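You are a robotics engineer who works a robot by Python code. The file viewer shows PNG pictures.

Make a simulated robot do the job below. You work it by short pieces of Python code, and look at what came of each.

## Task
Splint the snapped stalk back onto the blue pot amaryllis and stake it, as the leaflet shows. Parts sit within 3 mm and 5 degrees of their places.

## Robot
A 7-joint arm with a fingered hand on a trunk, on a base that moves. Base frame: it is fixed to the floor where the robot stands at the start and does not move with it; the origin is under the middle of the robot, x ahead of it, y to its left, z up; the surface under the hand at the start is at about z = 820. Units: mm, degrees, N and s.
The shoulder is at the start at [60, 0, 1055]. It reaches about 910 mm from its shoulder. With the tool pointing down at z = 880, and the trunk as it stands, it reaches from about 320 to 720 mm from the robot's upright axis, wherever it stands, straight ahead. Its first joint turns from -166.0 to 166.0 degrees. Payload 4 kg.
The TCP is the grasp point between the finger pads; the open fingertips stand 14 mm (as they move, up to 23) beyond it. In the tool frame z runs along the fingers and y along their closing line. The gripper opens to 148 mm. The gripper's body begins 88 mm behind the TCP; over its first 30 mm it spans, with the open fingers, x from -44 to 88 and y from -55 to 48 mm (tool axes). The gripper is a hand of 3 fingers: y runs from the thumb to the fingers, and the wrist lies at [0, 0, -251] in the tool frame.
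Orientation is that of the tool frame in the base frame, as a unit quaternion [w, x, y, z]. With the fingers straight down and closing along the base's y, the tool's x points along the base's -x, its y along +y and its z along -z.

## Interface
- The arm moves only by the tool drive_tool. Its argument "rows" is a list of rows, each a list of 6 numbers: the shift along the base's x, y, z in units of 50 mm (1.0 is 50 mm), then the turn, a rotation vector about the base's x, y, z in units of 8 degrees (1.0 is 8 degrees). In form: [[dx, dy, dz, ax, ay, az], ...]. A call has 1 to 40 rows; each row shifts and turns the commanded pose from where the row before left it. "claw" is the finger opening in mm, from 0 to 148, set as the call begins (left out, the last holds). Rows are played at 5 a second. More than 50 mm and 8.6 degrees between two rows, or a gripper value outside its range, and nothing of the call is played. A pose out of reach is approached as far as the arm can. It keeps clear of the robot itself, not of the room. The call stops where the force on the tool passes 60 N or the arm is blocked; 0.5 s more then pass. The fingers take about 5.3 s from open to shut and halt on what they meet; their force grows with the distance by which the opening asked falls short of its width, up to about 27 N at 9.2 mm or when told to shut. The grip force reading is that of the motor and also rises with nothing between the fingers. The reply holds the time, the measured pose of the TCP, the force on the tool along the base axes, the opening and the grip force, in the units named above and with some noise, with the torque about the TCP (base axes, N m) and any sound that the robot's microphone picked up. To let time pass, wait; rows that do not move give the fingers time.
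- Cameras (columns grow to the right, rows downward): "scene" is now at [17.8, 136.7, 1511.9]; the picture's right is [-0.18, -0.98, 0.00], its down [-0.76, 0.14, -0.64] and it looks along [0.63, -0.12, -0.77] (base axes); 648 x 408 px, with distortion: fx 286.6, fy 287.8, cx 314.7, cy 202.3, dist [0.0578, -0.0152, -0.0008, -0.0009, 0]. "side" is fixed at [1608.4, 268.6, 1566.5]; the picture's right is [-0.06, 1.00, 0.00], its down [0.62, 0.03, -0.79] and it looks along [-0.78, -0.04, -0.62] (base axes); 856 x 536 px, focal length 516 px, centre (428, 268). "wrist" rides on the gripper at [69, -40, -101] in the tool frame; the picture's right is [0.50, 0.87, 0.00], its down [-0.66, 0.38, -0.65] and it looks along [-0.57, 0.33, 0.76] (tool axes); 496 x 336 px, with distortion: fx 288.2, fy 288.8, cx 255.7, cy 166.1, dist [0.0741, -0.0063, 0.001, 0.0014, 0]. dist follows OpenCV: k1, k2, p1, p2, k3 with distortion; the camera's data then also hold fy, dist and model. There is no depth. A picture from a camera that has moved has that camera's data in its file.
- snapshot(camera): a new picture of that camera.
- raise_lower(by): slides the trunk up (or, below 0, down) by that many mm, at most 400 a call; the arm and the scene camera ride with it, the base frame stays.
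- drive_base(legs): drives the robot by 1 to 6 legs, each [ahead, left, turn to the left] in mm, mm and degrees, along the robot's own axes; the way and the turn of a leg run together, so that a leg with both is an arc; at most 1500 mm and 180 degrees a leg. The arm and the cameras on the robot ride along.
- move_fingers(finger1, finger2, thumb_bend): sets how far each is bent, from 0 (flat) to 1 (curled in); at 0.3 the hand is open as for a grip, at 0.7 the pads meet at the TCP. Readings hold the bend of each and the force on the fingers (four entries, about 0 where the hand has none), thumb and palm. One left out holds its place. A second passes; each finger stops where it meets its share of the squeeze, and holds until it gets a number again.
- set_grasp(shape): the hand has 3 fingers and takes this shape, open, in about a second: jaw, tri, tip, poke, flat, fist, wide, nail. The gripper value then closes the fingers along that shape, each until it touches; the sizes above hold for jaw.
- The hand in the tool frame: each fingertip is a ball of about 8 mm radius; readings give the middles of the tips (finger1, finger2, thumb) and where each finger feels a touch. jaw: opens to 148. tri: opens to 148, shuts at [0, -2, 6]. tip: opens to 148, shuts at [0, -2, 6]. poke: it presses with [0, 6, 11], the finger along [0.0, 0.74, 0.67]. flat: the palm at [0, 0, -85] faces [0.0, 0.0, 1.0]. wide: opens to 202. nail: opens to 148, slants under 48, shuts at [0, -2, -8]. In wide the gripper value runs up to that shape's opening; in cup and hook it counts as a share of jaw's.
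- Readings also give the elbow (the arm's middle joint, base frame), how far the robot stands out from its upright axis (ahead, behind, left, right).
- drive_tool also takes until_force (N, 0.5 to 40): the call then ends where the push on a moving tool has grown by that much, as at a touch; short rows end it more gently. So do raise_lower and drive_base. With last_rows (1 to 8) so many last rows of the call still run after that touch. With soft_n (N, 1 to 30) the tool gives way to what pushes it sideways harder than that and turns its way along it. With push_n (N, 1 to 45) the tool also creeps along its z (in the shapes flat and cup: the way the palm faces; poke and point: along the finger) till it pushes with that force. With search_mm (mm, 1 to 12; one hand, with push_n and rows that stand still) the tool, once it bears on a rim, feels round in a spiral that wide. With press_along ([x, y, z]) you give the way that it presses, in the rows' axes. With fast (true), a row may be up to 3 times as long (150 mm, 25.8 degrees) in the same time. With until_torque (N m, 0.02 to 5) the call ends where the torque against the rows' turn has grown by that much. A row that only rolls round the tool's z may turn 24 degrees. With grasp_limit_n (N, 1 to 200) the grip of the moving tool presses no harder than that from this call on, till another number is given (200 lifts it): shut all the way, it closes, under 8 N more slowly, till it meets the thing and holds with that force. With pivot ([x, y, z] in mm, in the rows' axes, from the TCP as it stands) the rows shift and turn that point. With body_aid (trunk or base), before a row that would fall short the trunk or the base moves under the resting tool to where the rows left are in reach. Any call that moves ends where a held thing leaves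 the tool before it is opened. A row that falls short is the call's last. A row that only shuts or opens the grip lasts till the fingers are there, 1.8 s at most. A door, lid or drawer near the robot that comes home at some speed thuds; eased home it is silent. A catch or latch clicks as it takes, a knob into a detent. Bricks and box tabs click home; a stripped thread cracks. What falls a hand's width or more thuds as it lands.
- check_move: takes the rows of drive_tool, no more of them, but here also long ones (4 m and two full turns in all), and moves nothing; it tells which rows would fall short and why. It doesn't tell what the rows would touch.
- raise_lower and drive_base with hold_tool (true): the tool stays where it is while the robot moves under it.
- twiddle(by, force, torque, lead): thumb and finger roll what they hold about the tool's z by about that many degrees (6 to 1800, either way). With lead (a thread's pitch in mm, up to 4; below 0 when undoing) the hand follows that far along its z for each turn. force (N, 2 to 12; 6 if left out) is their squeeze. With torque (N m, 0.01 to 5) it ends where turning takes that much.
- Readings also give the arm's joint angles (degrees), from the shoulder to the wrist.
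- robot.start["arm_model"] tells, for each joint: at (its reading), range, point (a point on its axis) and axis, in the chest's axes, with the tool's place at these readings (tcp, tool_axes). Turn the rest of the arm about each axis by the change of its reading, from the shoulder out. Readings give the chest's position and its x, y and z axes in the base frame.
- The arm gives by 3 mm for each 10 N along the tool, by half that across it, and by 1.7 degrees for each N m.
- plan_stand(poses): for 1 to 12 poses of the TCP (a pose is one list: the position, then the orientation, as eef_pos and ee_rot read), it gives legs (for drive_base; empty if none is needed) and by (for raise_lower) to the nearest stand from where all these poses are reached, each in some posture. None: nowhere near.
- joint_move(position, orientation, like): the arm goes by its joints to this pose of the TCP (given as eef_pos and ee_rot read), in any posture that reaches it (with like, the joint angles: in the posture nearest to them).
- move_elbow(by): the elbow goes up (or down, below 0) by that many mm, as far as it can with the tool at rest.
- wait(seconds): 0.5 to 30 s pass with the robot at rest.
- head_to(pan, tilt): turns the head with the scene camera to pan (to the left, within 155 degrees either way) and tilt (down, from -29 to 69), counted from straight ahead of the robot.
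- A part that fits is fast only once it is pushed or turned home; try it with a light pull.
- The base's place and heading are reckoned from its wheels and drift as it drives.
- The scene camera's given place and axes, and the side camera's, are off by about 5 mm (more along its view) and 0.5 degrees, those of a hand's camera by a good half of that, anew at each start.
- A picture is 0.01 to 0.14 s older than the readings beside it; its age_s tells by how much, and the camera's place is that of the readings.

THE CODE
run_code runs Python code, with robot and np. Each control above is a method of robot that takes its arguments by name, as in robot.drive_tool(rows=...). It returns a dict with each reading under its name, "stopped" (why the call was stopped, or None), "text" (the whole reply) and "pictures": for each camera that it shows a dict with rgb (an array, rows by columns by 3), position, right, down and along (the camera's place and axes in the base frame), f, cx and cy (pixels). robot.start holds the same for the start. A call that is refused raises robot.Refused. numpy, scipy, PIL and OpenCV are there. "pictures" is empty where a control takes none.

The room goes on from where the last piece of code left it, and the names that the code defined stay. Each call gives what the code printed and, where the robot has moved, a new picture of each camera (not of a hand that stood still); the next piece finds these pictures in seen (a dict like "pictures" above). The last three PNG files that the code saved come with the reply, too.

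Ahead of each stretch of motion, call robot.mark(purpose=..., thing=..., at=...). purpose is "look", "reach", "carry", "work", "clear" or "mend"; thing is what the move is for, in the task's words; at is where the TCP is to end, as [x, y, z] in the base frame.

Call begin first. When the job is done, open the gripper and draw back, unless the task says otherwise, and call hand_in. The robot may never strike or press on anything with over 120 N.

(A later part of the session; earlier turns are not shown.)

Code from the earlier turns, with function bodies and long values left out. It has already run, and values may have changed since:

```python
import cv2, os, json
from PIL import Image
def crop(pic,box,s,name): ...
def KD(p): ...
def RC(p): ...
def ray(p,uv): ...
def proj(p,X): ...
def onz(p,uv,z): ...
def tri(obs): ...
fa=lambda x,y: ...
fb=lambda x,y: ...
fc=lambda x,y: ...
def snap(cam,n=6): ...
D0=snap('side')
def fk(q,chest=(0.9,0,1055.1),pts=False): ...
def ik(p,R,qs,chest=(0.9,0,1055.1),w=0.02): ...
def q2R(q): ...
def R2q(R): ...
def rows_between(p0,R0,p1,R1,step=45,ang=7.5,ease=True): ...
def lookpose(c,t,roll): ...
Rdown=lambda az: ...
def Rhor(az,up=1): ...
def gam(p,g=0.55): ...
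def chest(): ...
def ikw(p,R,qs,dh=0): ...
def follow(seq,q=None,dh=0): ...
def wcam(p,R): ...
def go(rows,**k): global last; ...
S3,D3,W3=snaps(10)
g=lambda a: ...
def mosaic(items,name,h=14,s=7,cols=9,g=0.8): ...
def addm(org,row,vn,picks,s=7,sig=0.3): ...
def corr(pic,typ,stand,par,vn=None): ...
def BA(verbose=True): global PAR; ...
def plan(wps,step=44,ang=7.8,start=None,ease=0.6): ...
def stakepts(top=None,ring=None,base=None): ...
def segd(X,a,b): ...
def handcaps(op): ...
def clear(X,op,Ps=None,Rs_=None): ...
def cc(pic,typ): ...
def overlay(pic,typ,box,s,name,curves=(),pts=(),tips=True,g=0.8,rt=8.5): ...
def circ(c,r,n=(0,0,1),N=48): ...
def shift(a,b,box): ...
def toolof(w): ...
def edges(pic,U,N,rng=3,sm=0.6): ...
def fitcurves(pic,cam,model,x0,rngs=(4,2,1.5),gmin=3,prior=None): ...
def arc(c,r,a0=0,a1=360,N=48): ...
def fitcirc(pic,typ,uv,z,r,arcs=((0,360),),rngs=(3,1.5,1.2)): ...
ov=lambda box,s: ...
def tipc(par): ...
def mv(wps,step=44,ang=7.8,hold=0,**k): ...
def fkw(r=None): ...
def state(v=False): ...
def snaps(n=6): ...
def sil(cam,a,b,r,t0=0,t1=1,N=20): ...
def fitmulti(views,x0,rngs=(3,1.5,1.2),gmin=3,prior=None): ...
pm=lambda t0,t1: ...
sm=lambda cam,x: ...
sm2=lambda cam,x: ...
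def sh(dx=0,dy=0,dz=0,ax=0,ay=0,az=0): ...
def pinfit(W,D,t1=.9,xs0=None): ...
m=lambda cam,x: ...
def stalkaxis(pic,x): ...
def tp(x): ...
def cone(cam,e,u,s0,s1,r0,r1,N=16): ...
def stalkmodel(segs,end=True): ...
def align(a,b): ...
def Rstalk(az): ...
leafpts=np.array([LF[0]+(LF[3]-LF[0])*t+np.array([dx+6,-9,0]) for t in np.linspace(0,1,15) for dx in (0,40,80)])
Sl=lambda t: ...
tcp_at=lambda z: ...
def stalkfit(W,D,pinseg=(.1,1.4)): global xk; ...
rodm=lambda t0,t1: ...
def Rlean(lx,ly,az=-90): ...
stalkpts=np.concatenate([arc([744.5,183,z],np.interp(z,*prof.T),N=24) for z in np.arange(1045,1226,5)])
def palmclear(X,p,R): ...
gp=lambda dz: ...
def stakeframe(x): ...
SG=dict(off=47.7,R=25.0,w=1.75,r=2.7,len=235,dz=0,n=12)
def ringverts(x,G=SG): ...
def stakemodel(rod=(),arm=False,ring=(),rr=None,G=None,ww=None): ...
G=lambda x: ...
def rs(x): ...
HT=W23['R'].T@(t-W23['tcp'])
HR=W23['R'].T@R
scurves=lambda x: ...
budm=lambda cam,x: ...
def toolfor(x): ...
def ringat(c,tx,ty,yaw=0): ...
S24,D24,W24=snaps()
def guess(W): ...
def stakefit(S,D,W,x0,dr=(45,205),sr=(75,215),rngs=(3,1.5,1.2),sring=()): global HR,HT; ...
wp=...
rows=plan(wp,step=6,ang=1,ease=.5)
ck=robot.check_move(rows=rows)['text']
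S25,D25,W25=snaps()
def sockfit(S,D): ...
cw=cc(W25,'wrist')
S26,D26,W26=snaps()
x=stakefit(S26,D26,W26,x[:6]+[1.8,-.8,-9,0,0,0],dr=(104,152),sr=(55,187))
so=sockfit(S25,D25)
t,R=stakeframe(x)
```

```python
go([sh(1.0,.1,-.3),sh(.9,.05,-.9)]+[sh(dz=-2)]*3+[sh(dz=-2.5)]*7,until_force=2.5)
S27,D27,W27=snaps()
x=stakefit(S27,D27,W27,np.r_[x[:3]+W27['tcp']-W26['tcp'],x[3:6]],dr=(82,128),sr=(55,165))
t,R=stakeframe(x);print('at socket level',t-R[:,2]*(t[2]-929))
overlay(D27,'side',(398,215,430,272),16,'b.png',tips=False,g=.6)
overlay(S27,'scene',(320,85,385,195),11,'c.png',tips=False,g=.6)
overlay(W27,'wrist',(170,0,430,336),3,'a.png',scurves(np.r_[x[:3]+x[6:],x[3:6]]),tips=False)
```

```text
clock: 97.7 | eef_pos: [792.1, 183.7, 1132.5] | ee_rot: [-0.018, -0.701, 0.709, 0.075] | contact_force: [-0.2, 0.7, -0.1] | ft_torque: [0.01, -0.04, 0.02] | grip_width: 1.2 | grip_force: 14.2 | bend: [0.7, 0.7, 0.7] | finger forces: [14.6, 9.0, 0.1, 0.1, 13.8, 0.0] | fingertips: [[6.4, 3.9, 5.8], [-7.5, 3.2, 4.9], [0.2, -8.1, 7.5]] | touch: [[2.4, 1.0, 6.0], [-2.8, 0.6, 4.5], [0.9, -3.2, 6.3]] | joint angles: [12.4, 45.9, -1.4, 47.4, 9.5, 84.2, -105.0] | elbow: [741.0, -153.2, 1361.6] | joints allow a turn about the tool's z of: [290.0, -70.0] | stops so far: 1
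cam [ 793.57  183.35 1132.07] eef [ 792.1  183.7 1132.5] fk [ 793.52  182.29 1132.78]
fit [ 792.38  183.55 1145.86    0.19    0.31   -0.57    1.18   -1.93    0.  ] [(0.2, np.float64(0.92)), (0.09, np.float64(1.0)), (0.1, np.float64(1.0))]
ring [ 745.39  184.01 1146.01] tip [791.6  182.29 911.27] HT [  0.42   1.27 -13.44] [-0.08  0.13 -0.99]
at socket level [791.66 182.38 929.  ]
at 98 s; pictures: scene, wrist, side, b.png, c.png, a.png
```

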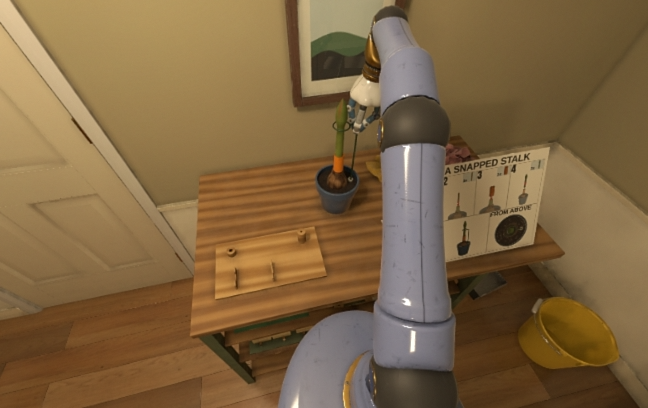

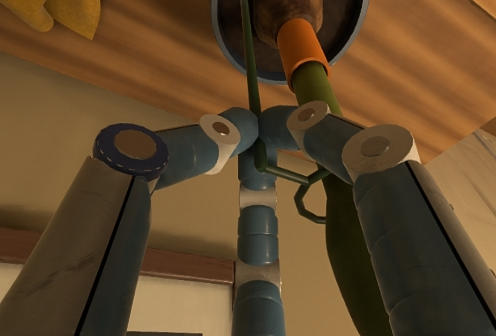

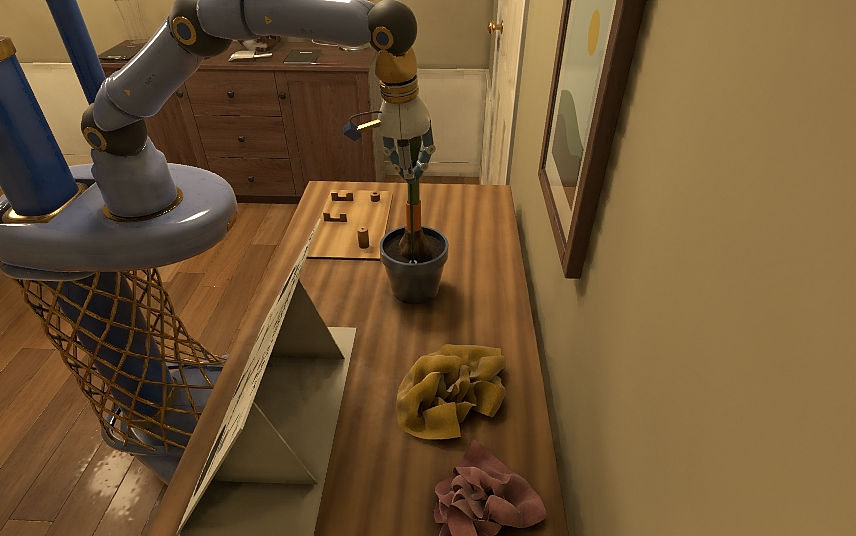

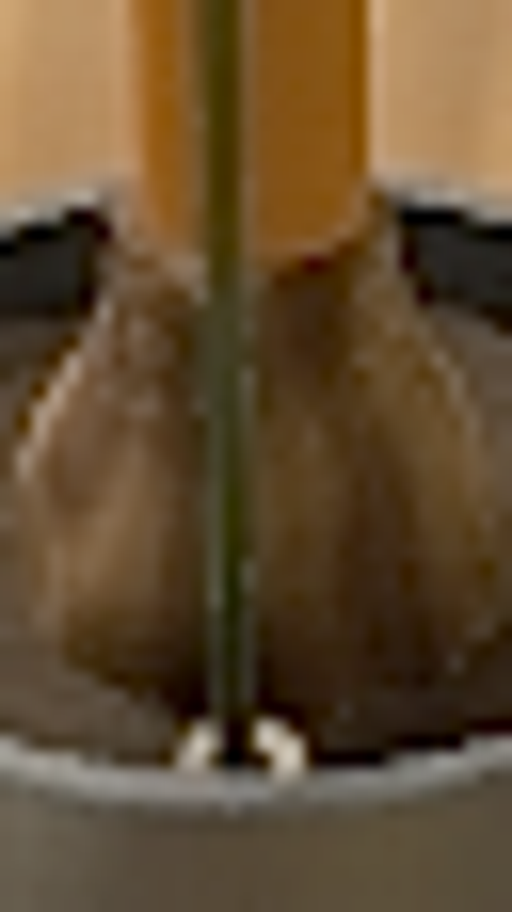

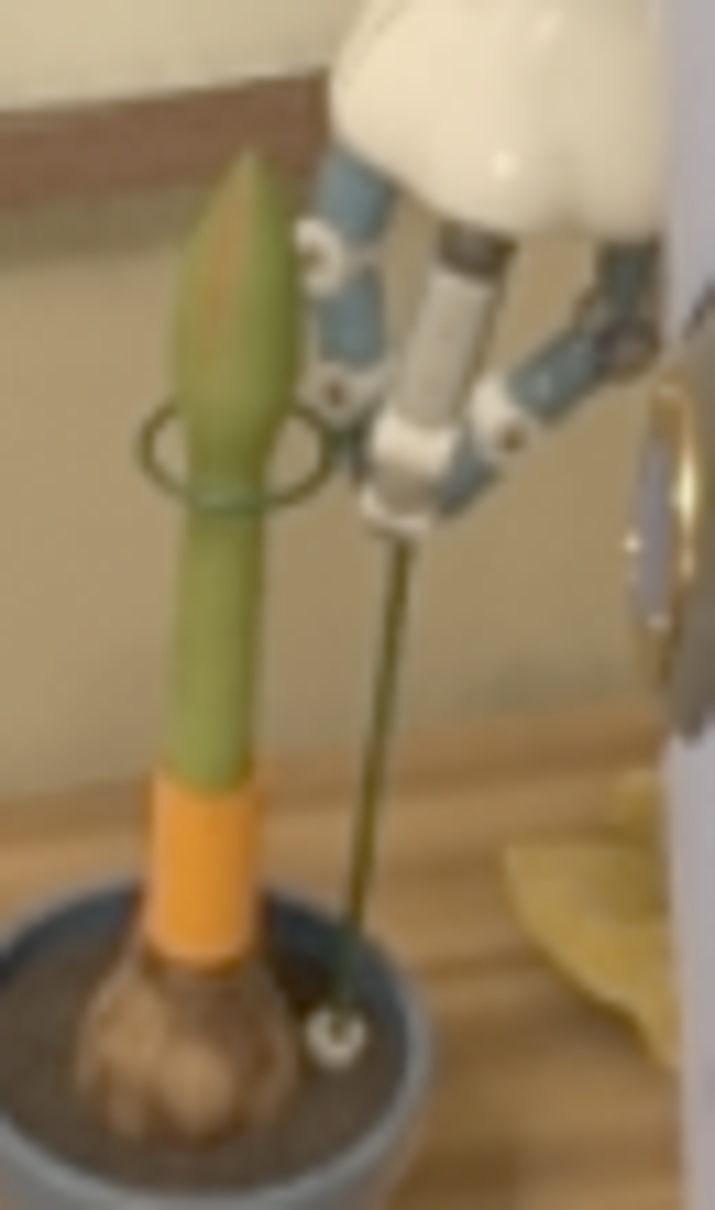

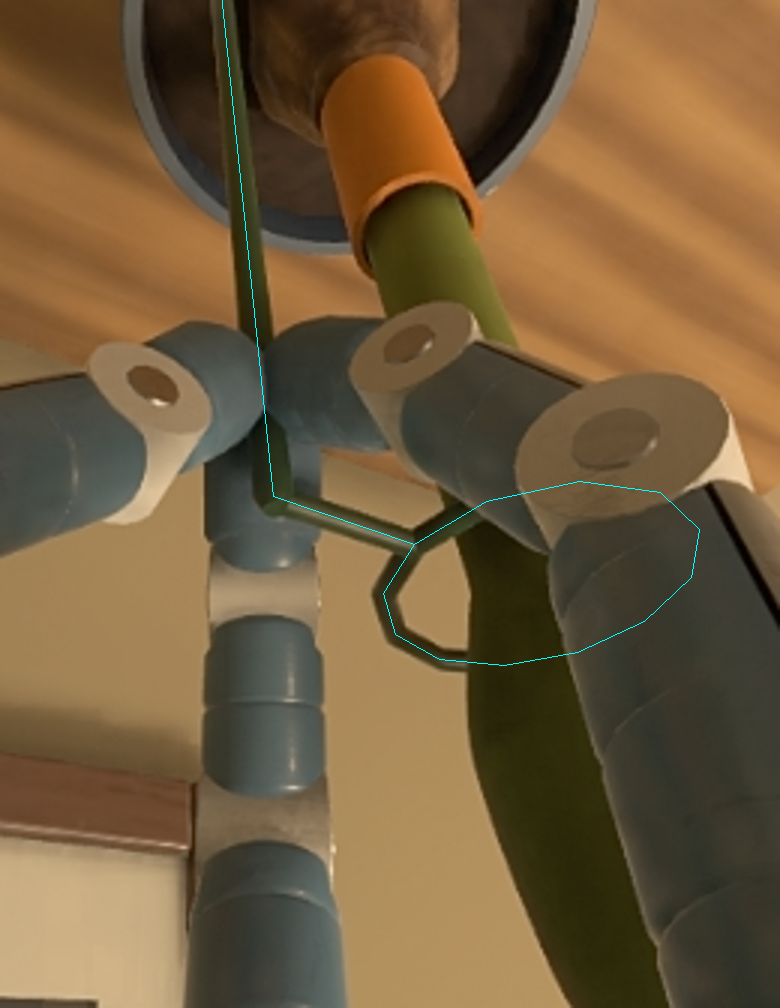

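```python
robot.mark(purpose="work",thing="stake",at=[793,183,1100])
go([sh(0,0,-2.5,0,.55)]*8+[sh(dz=-2.5)]*9,until_force=4)
S28,D28,W28=snaps()
x=stakefit(S28,D28,W28,np.r_[x[:3]+W28['tcp']-W27['tcp'],x[3:6]],dr=(50,96),sr=(50,132))
t,R=stakeframe(x);print('at socket level',t-R[:,2]*(t[2]-929),'palm',palmclear(stalkpts,W28['tcp'],W28['R']))
overlay(S28,'scene',(320,85,385,195),11,'c.png',tips=False,g=.6)
overlay(W28,'wrist',(170,0,430,336),3,'a.png',scurves(np.r_[x[:3]+x[6:],x[3:6]]),tips=False)
```

```text
clock: 101.0 | eef_pos: [795.6, 184.7, 1103.5] | ee_rot: [-0.046, -0.698, 0.707, 0.1] | contact_force: [-0.8, 0.5, 1.7] | ft_torque: [0.01, -0.02, 0.02] | grip_width: 0.9 | grip_force: 14.4 | bend: [0.7, 0.7, 0.7] | finger forces: [15.7, 9.9, 0.0, 0.1, 15.4, 0.1] | fingertips: [[6.4, 3.9, 5.8], [-6.4, 3.9, 5.9], [-0.5, -7.7, 5.2]] | touch: [[2.7, 2.1, 5.7], [-3.2, 2.3, 4.6], [1.6, -3.5, 6.3]] | joint angles: [15.1, 47.6, 0.5, 50.0, 12.3, 81.7, -107.1] | elbow: [754.4, -148.5, 1355.1] | joints allow a turn about the tool's z of: [290.0, -70.0] | stops so far: 1 | stopped in row 14: the force on the tool changed by as much as was asked; the commanded pose now lies on the row's line, as far along as the tool got
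cam [ 795.63  183.05 1103.04] eef [ 795.6  184.7 1103.5] fk [ 795.74  181.9  1103.4 ]
fit [ 792.86  183.49 1117.06    0.47    0.4    -0.71    2.75   -1.83    0.  ] [(0.19, np.float64(0.89)), (0.09, np.float64(1.0)), (0.1, np.float64(1.0))]
ring [ 745.88  184.07 1117.44] tip [790.93 181.86 882.48] HT [  0.55   2.86 -13.53] [-0.08  0.2  -0.98]
at socket level [791.31 182.18 929.01] palm 9.736115312734679
at 101 s; pictures: scene, wrist, side, c.png, a.png
```

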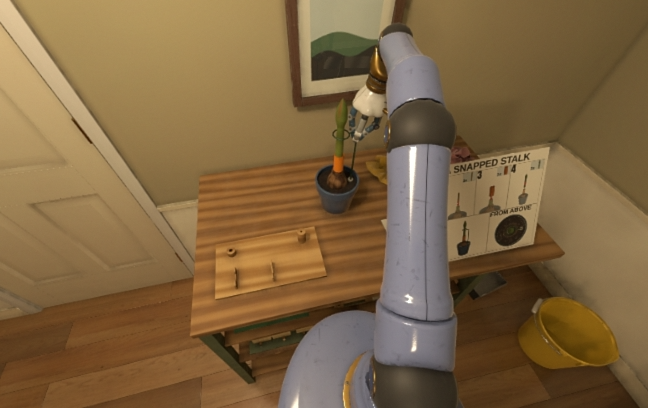

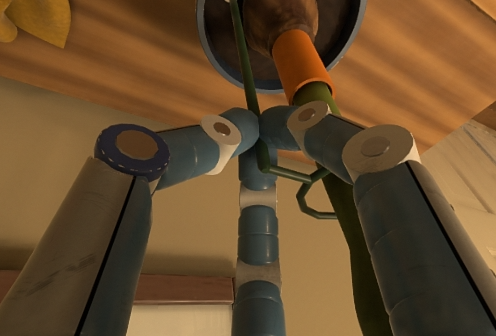

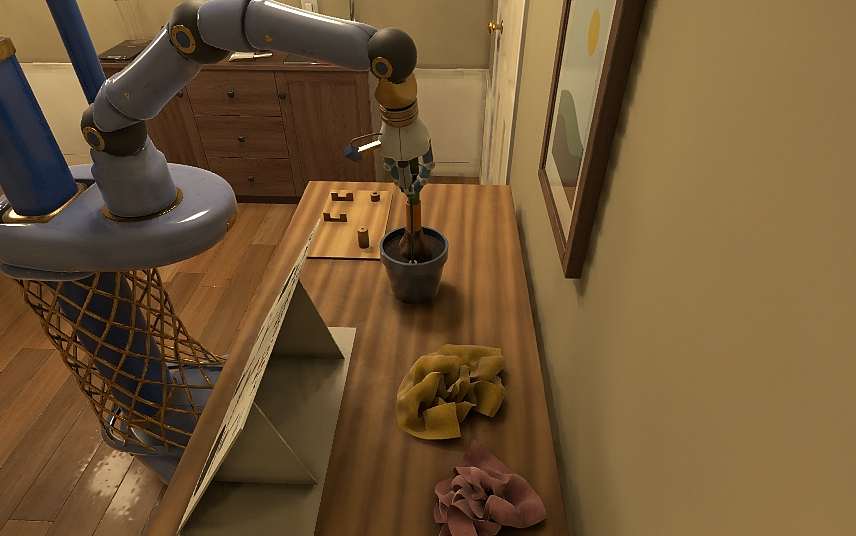

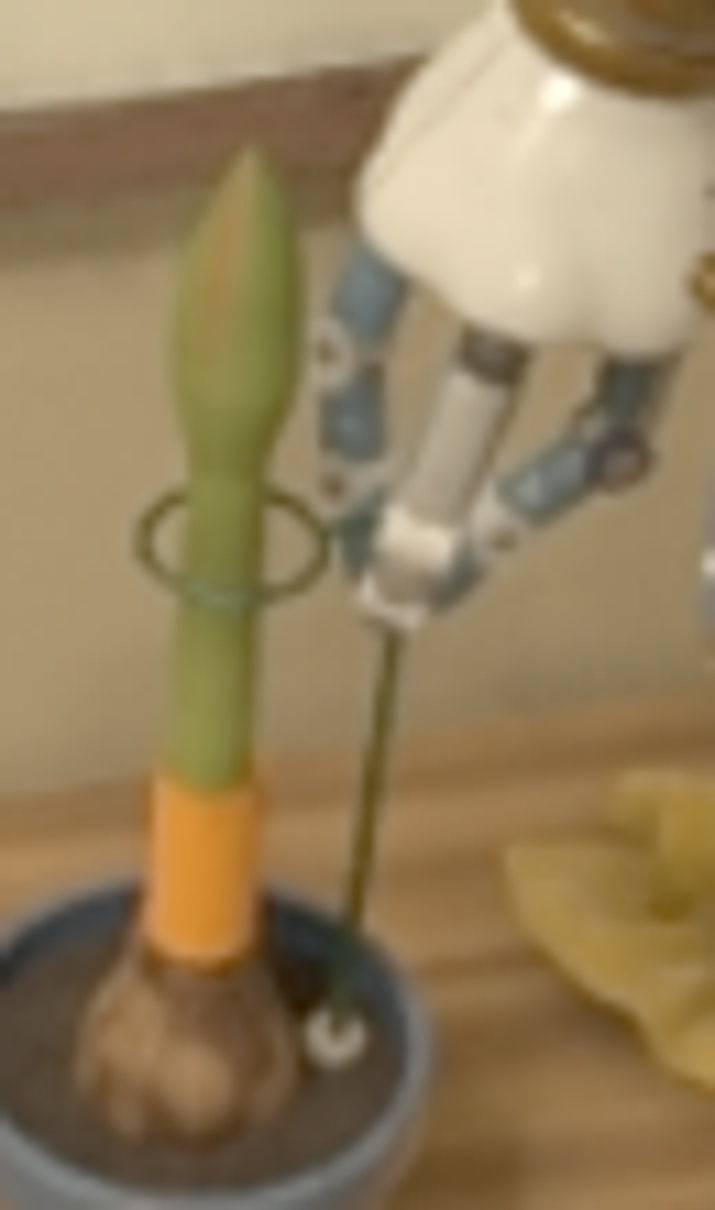

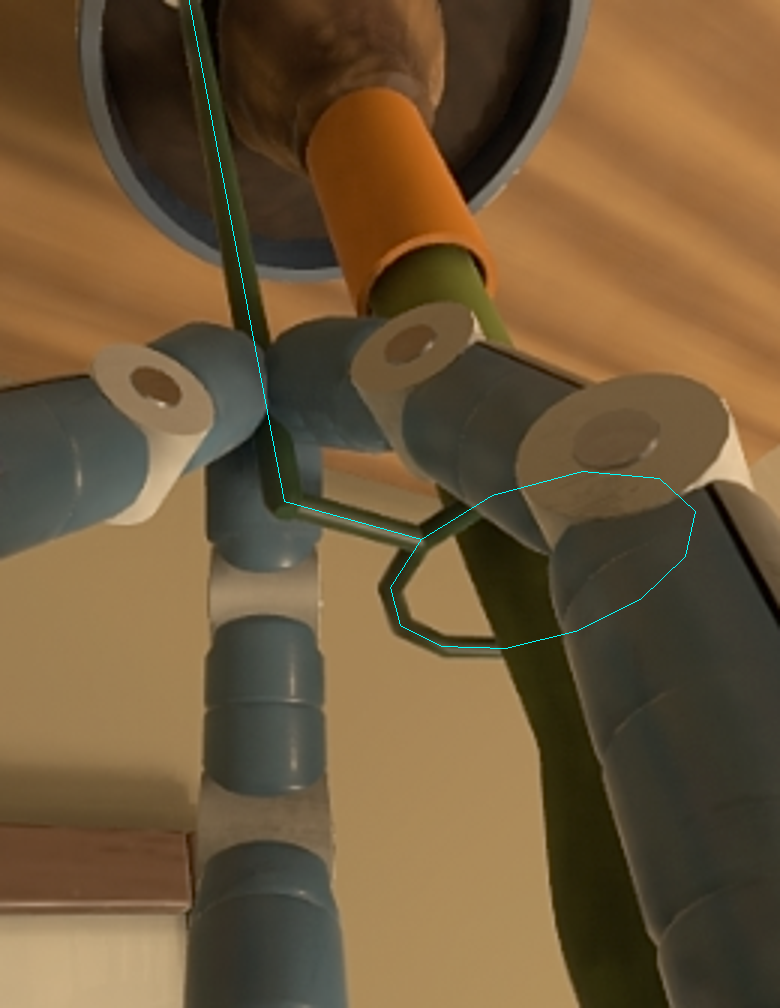

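```python
robot.mark(purpose="clear",thing="stake",at=[815,60,1240])
go([sh(),sh()],claw=22)
S29,D29,W29=snaps()
x=stakefit(S29,D29,W29,np.r_[x[:3]+[-3,0,0],x[3]-1,x[4:6]],dr=(50,96),sr=(50,132),rngs=(10,5,3,1.5,1.2))
overlay(S29,'scene',(320,85,385,195),11,'c.png',scurves(x),tips=False,g=.6)
overlay(W29,'wrist',(170,0,430,336),3,'a.png',scurves(np.r_[x[:3]+x[6:],x[3:6]]),tips=False)
```

```text
clock: 102.3 | eef_pos: [795.5, 184.8, 1103.0] | ee_rot: [-0.047, -0.698, 0.707, 0.1] | contact_force: [0.1, -0.4, 0.3] | mean force: [-0.03, -0.01, 0.77] | ft_torque: [0.0, 0.0, -0.01] | grip_width: 21.9 | grip_force: 0.2 | bend: [0.64, 0.64, 0.64] | finger forces: [0.0, 0.1, 0.0, 0.1, 0.0, 0.1] | fingertips: [[16.6, 9.3, 6.3], [-16.3, 9.1, 5.9], [0.1, -19.1, 5.8]] | joint angles: [15.2, 47.6, 0.6, 50.0, 12.4, 81.6, -107.2] | elbow: [756.1, -147.0, 1358.0] | joints allow a turn about the tool's z of: [290.0, -70.0] | stops so far: 1
cam [ 795.56  183.12 1102.56] eef [ 795.5  184.8 1103. ] fk [ 795.75  182.49 1103.51]
fit [ 787.7   185.21 1118.27   -2.89    0.76   -0.82   -2.04   -3.54   -0.02] [(0.18, np.float64(0.83)), (0.19, np.float64(1.0)), (0.15, np.float64(0.5))]
ring [ 740.77  185.87 1115.9 ] tip [799.52 182.11 884.  ] HT [  0.88  12.87 -12.95] [-0.09  0.26 -0.96]
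at 102 s; pictures: scene, wrist, side, c.png, a.png
```

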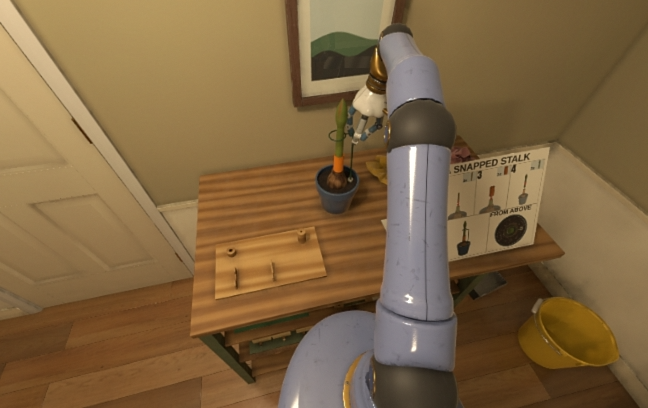

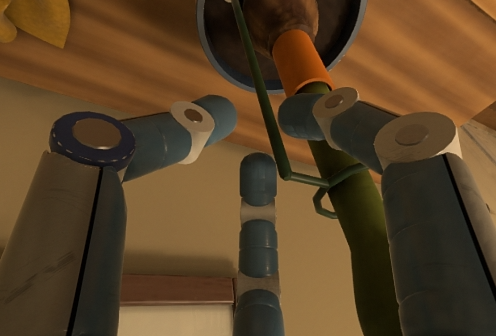

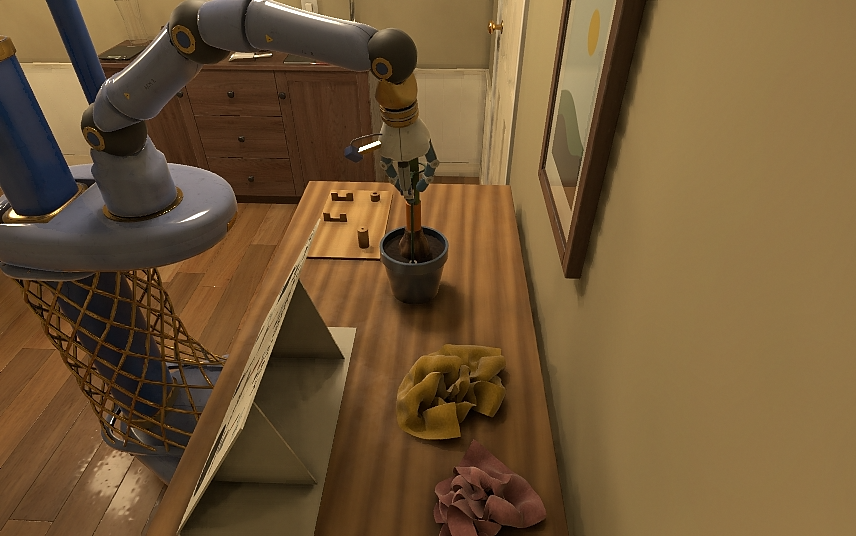

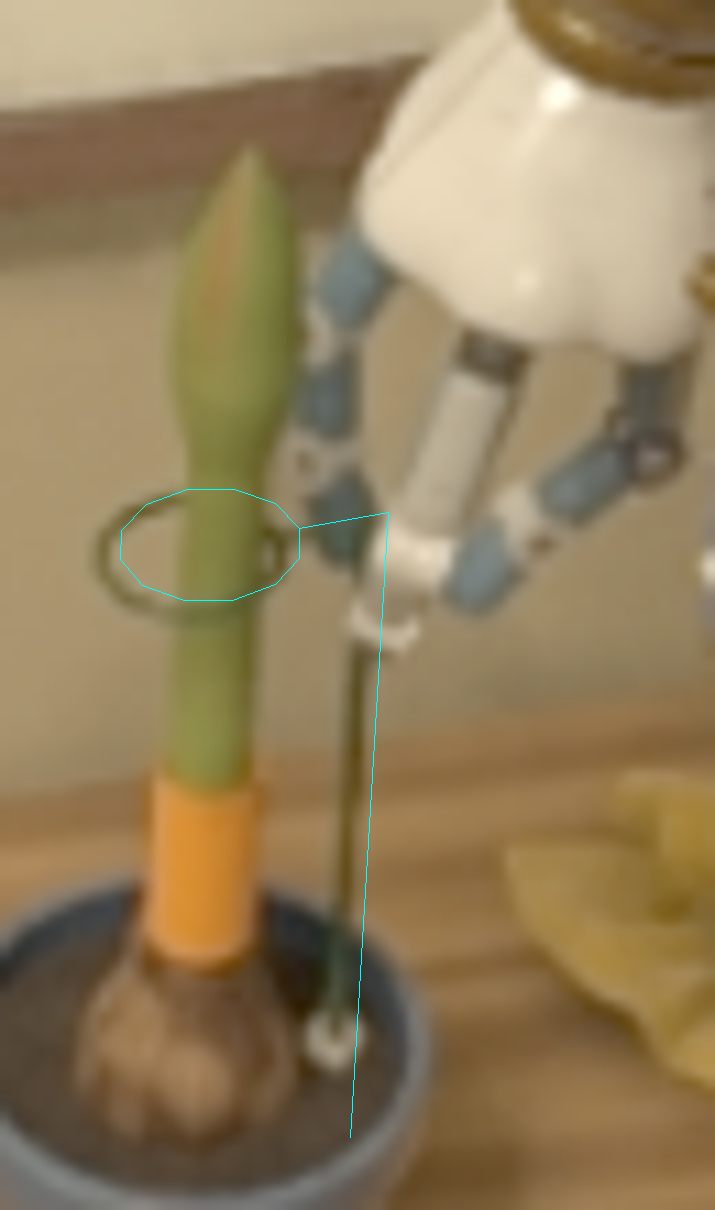

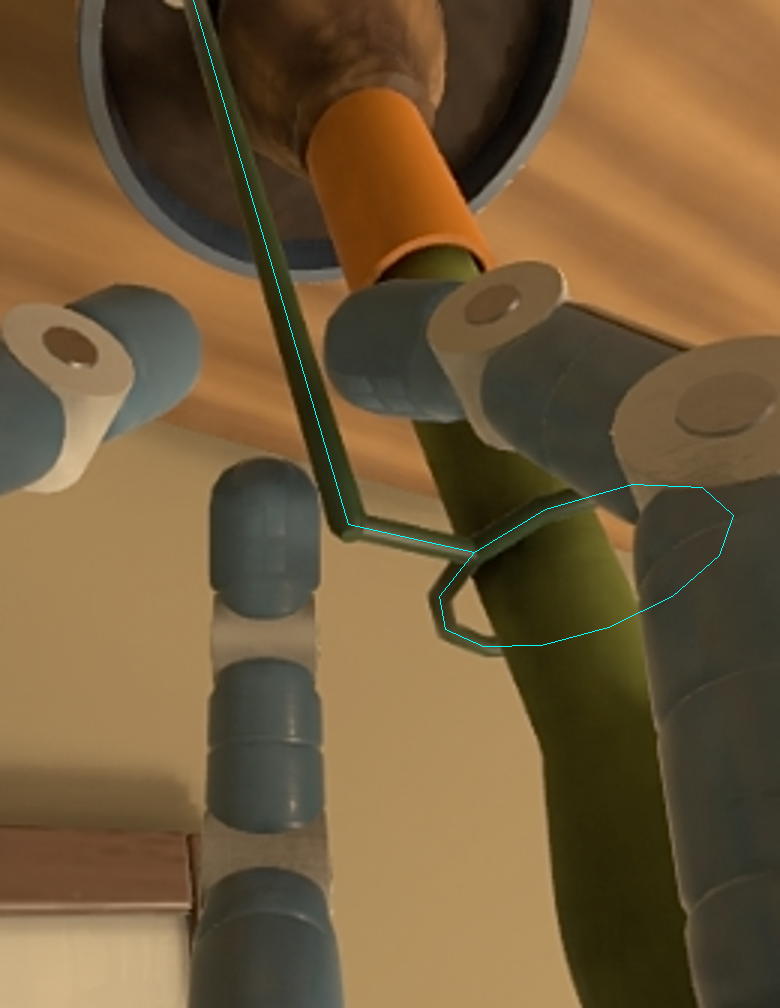

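```python
x=stakefit(S29,D29,W29,np.array([781.5,183.6,1117,-2.6,.4,-1]),dr=(50,96),sr=(50,132),rngs=(5,3,1.5,1.2))
t,R=stakeframe(x);print('at socket level',t-R[:,2]*(t[2]-929)/R[2,2],'socket',so)
# rectify the leaflet's last drawing
K,Dd=KD(W3);fl=lambda x,y:(495-(50+x/4-.5),335-(50+y/4-.5))
cor=np.array([fl(133,217),fl(1418,238),fl(1406,1004),fl(163,1134)])
c3w=cc(W3,'wrist');n=np.array([0,-.866,.5]);p0=np.array([1083,-39,952.])
X=[];
for u in cor: o,d=ray(c3w,u);X.append(o+d*((p0-o)@n)/(d@n))
X=np.array(X);wd=(np.linalg.norm(X[1]-X[0])+np.linalg.norm(X[2]-X[3]))/2;ht=(np.linalg.norm(X[3]-X[0])+np.linalg.norm(X[2]-X[1]))/2;print(wd,ht)
H=cv2.getPerspectiveTransform(np.float32([[0,0],[wd,0],[wd,ht],[0,ht]]),cv2.undistortPoints(cor[:,None,:],K,Dd)[:,0].astype(np.float32))
def rect(x0,y0,x1,y1,s):
    g=np.stack(np.meshgrid(np.arange(x0,x1,1/s),np.arange(y0,y1,1/s)),-1);q=cv2.perspectiveTransform(g.reshape(-1,1,2),H)[:,0]
    uv=cv2.projectPoints(np.c_[q,np.ones(len(q))],np.zeros(3),np.zeros(3),K,Dd)[0].reshape(g.shape).astype(np.float32)
    return cv2.remap(W3['rgb'],uv[...,0],uv[...,1],cv2.INTER_LANCZOS4)
RL=rect(145,ht-125,215,ht,11);Image.fromarray((255*(RL/255.)**.7).astype(np.uint8)).save('a.png')
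overlay(S29,'scene',(320,85,385,195),11,'c.png',scurves(x),tips=False,g=.6)
```

```text
fit [ 781.61  184.77 1117.9    -2.86    0.73   -0.76    3.68   -2.78    0.02] [(0.21, np.float64(0.83)), (0.09, np.float64(0.91)), (0.06, np.float64(1.0))]
ring [ 734.68  185.38 1115.55] tip [793.3  181.78 883.62] HT [  0.59  13.16 -12.53] [-0.09  0.26 -0.96]
at socket level [791.03 182.36 929.  ] socket [790.96 183.66 929.15]
404.65772067206234 265.3592003461342
at 102 s; pictures: a.png, c.png
```

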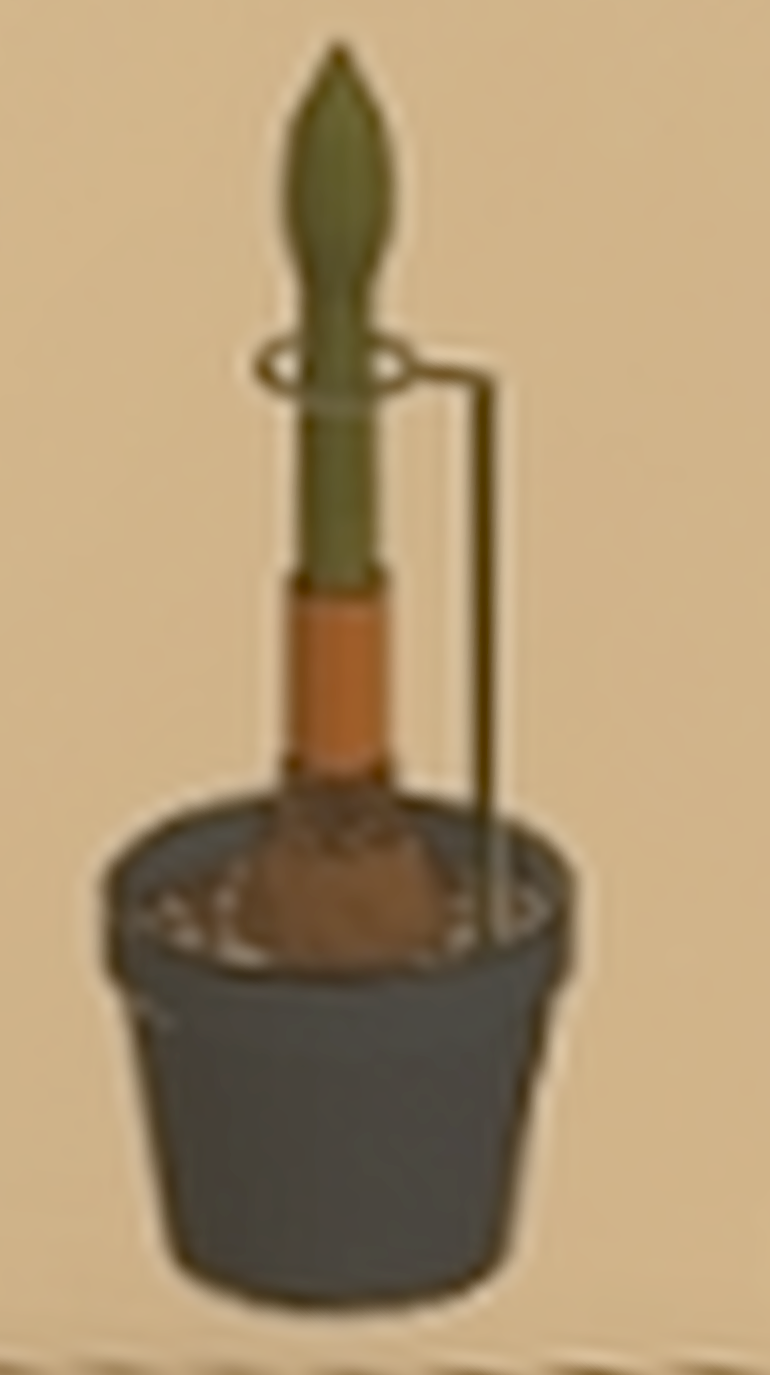

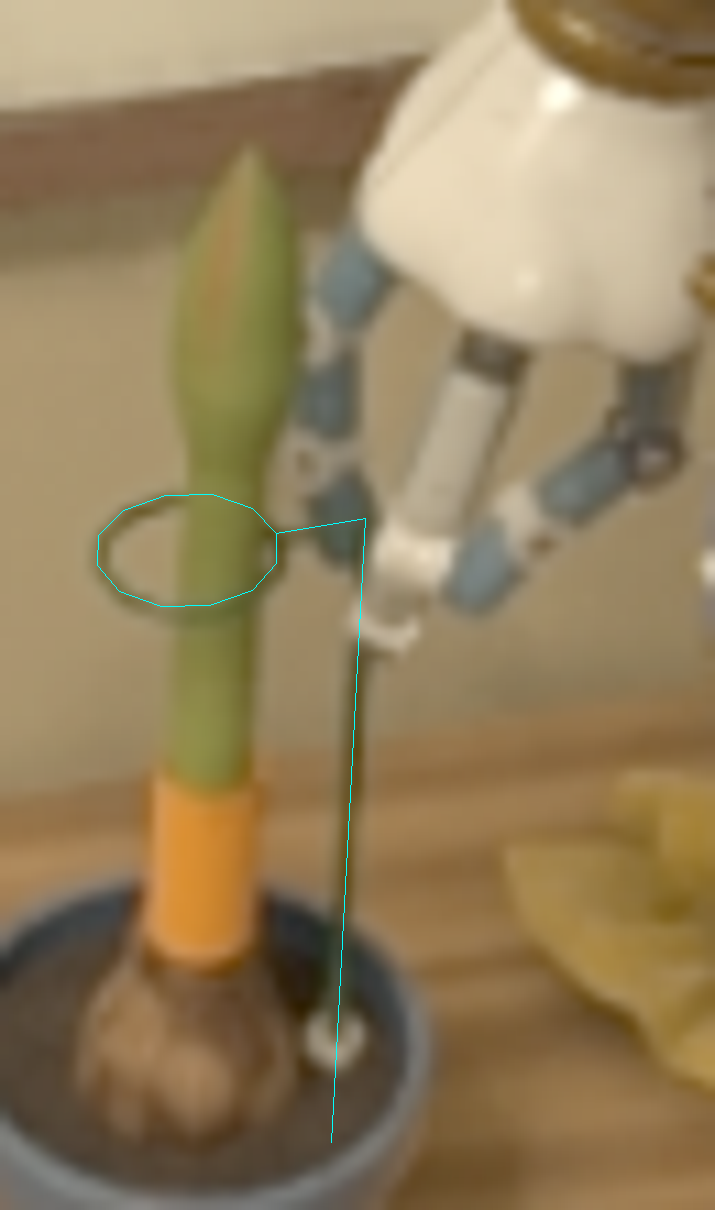

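```python
pc,Rc=state();up=-Rc[:,2]
wp=[(pc+up*45+[3,0,0],Rc),([835,150,1190],Rc),([835,45,1240],Rlean(6,-10))]
rows=[sh(*(up*6)),sh(*(up*11)),sh(*(up*13+[1,0,0])),sh(*(up*15+[2,0,0]))]+plan(wp[1:],step=28,start=wp[0],ease=.7)
print(clear(stalkpts,22),clear(leafpts,22).min())
ck=robot.check_move(rows=rows)['text'];print(ck)
robot.mark(purpose="clear",thing="stake",at=[835,45,1240])
if ck.startswith('every'): go(rows)
S30,D30,W30=snaps(8)
cw,cd,cs=cc(W30,'wrist'),cc(D30,'side'),cc(S30,'scene')
xf=fitmulti([(cd,stakemodel([(50,96)],False,[2,3,8,9],rr=2.55),1.3),(cs,stakemodel([(10,132)],True,[4,5,6,7],rr=2.9,ww=2.4),1.1)],x[:6],rngs=(1.3,1.1,1))
mw=stakemodel([(8,150)],True,[0,1,2,3,4,5,6,7,8,9,10,11],ww=1.9)
xw=fitmulti([(cw,lambda cam,y:mw(cam,np.r_[y[:3],xf[3:5],y[3]]))],np.r_[xf[:3],xf[5]],rngs=(4,2,1.2))
xb=fitmulti([(cd,budm),(cs,budm)],[744,183,15.8],rngs=(1.5,1.2,1))
print('pot shift px',shift(D0,D30,(378,268,452,306)),'leaflet',shift(D0,D30,(200,330,350,500)),'board',shift(D0,D30,(352,226,378,262)))
overlay(W30,'wrist',(130,0,400,300),4,'a.png',tips=False)
overlay(D30,'side',(365,100,465,310),6,'b.png',tips=False)
overlay(S30,'scene',(305,85,385,220),9,'c.png',tips=False)
```

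```text
[ 28.  37.  50.  57.  69.  89. 109. 122.] 138.0
every row is in reach
fingertips at the last pose, as now bent (base frame): [[824.0, 29.0, 1232.0], [825.0, 61.0, 1238.0], [852.0, 46.0, 1232.0]]
clock: 105.0 | eef_pos: [833.1, 47.0, 1239.8] | ee_rot: [0.026, -0.702, 0.704, 0.1] | contact_force: [-0.2, 0.3, -0.5] | ft_torque: [-0.03, 0.0, -0.01] | grip_width: 22.0 | grip_force: 0.0 | bend: [0.64, 0.64, 0.64] | finger forces: [0.1, 0.1, 0.0, 0.0, 0.0, 0.1] | fingertips: [[16.6, 9.3, 6.3], [-16.1, 9.7, 5.8], [0.1, -19.1, 5.8]] | joint angles: [22.1, 15.6, -0.1, 77.8, 9.6, 79.7, -114.6] | elbow: [728.3, -295.0, 1472.2] | joints allow a turn about the tool's z of: [300.0, -60.0] | stops so far: 1
cam [ 833.19   46.69 1240.25] eef [ 833.1   47.  1239.8] fk [ 833.73   46.02 1240.76]
fit [ 782.26  184.25 1115.72   -2.29    0.43   -0.02] [(0.2, np.float64(0.94)), (0.08, np.float64(1.0))]
fit [ 783.57  182.7  1115.99   -0.9 ] [(0.17, np.float64(0.72))]
fit [743.52 183.7   16.13] [(0.07, np.float64(1.0)), (0.1, np.float64(1.0))]
pot shift px [-0.26  0.5 ] leaflet [-0.01  0.  ] board [0.26 0.14]
at 105 s; pictures: scene, wrist, side, a.png, b.png, c.png
```

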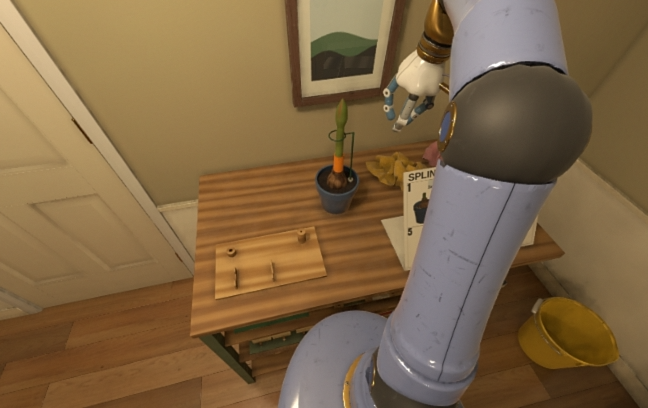

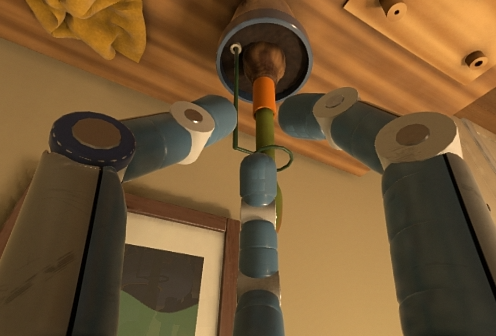

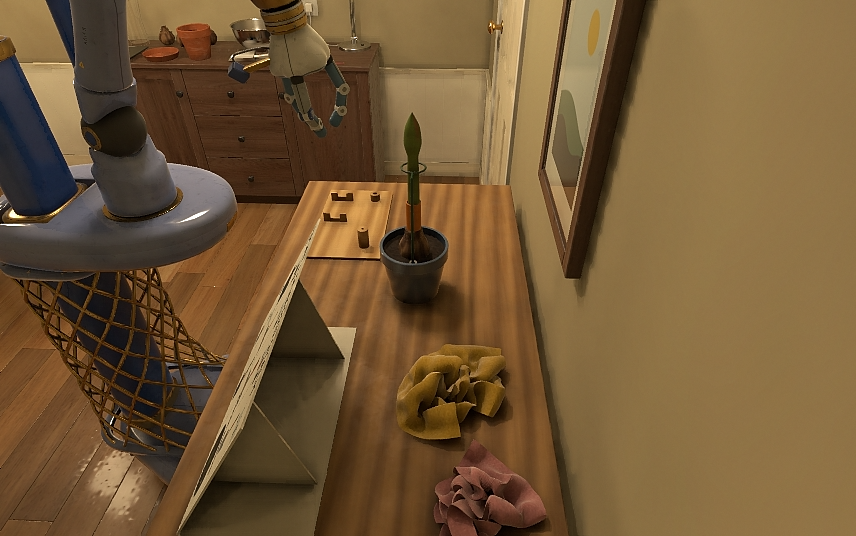

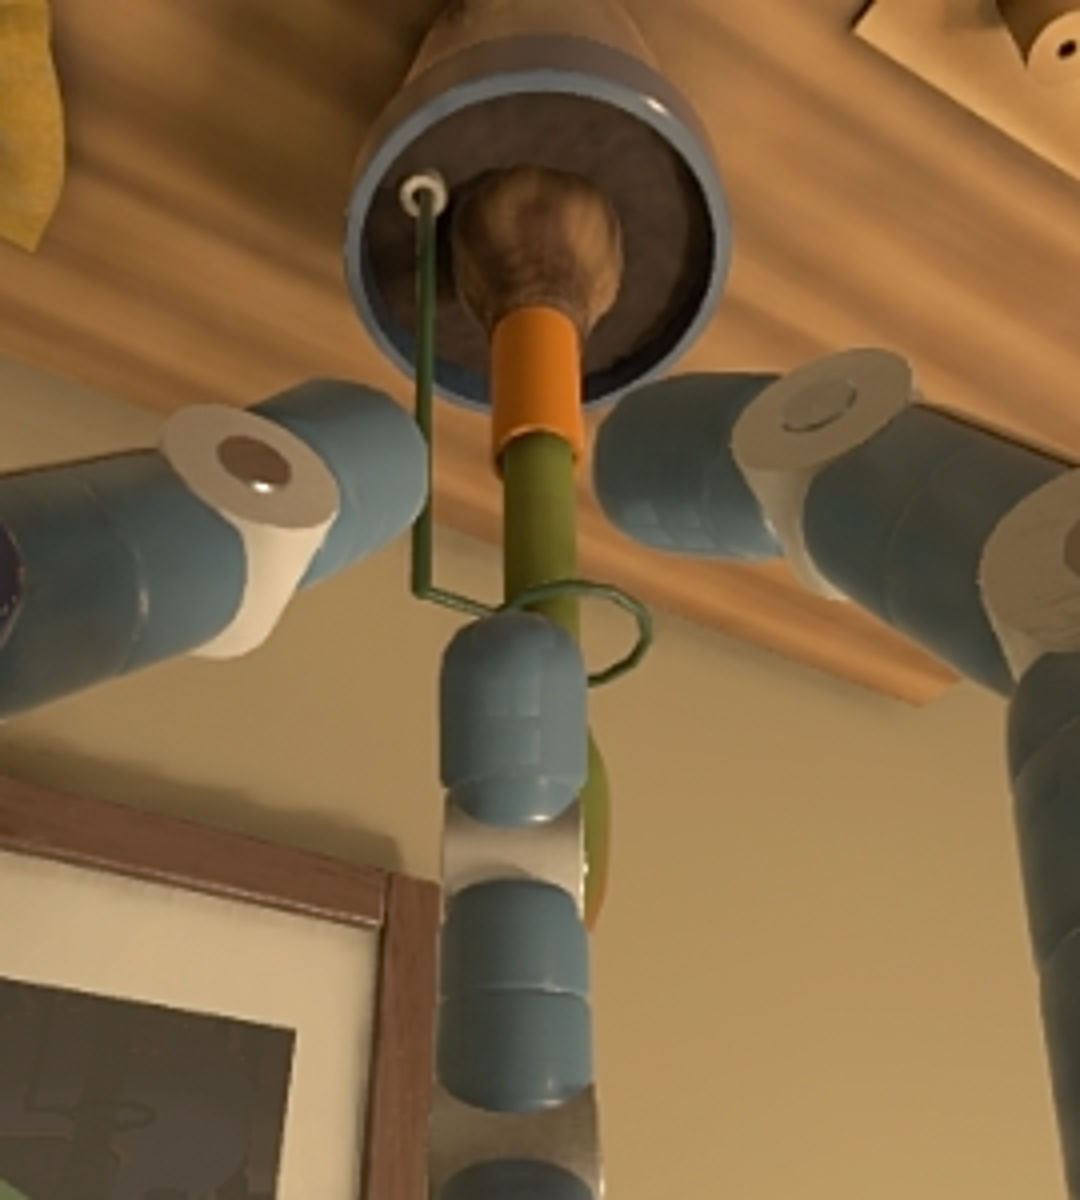

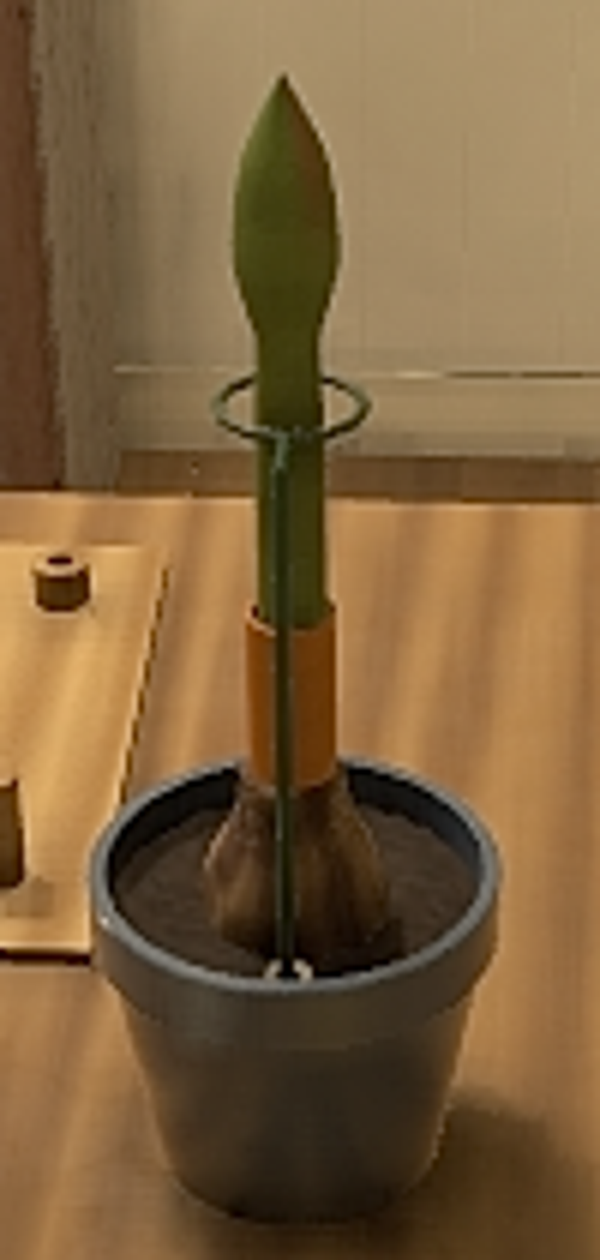

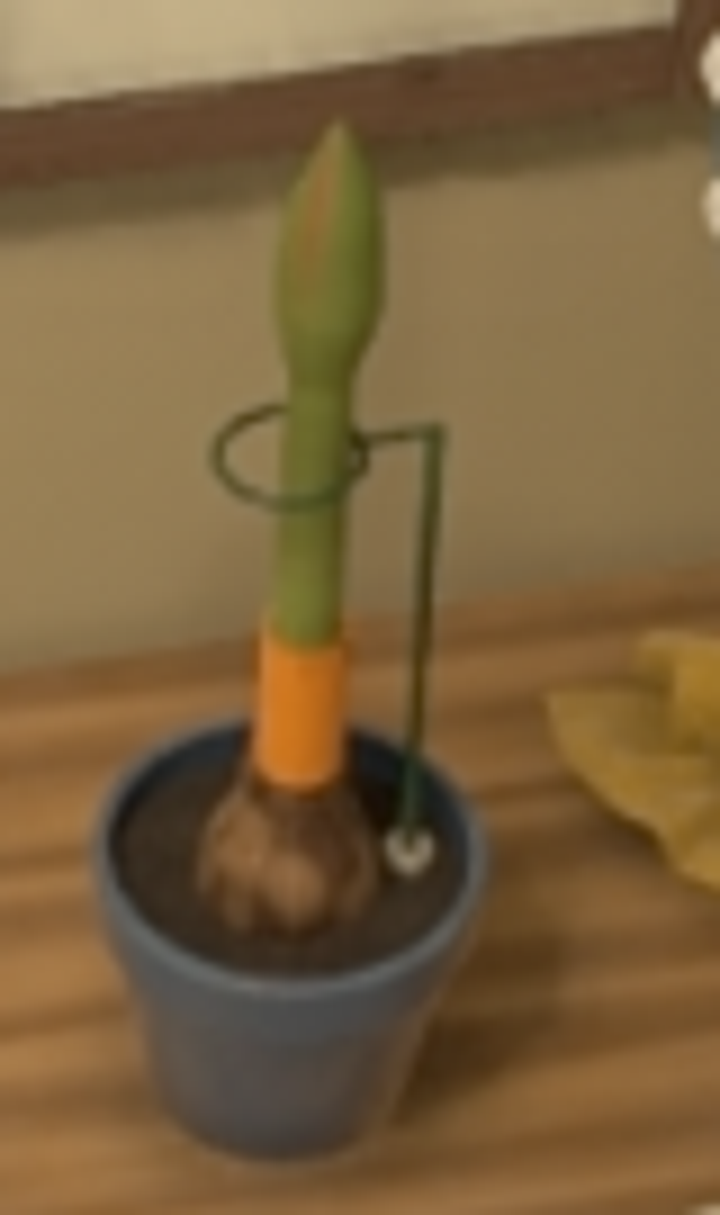

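```python
pc,Rc=state()
robot.mark(purpose="clear",thing="amaryllis",at=[825,-45,1250])
mv([([825,-45,1250],Rc)],step=12,claw=148)
D31=snap('side');S31=snap('scene')
print(shift(D30,D31,(398,105,432,235)),shift(S30,S31,(322,95,360,175)))
```

```text
clock: 107.2 | eef_pos: [825.5, -48.1, 1247.6] | ee_rot: [0.026, -0.702, 0.705, 0.099] | contact_force: [0.2, 0.2, 0.2] | ft_torque: [0.01, 0.02, 0.03] | grip_width: 147.4 | grip_force: 0.1 | bend: [0.3, 0.3, 0.3] | finger forces: [0.0, 0.0, 0.0, 0.0, 0.0, 0.1] | fingertips: [[70.9, 41.1, 6.1], [-72.4, 41.5, 4.7], [-0.2, -82.9, 6.1]] | joint angles: [25.0, 0.2, -2.0, 95.7, 10.2, 78.1, -119.8] | elbow: [696.5, -375.7, 1492.5] | joints allow a turn about the tool's z of: [290.0, -50.0] | stops so far: 1
   at [ 825.93  -47.83 1248.72] err [ 0.93 -2.83 -1.28] [-0.04 -0.04  0.  ]
[0.01 0.  ] [ 0.06 -0.02]
at 107 s; pictures: scene, wrist, side
```

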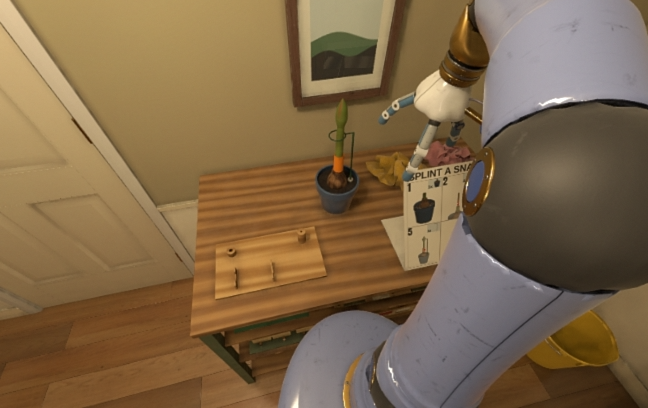

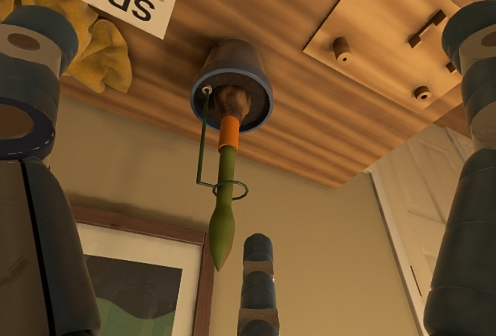

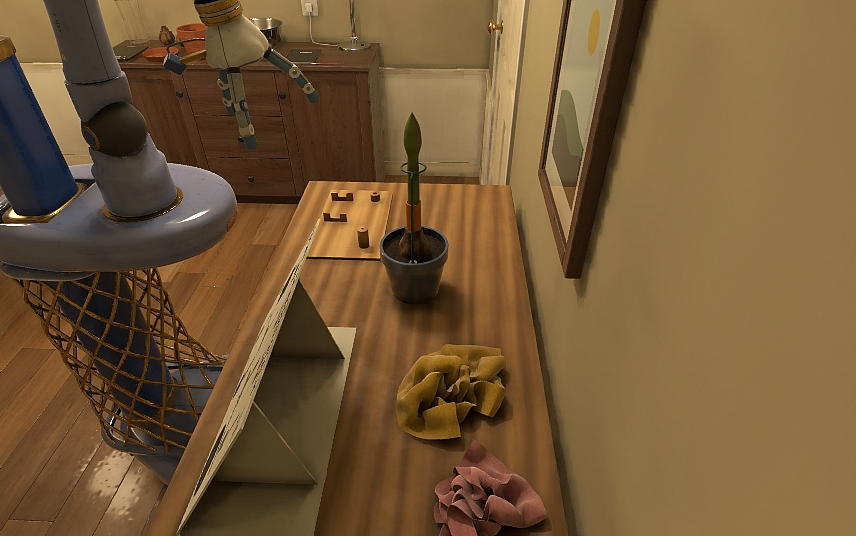

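Request:
hand_in()

```text
Handed in.
```

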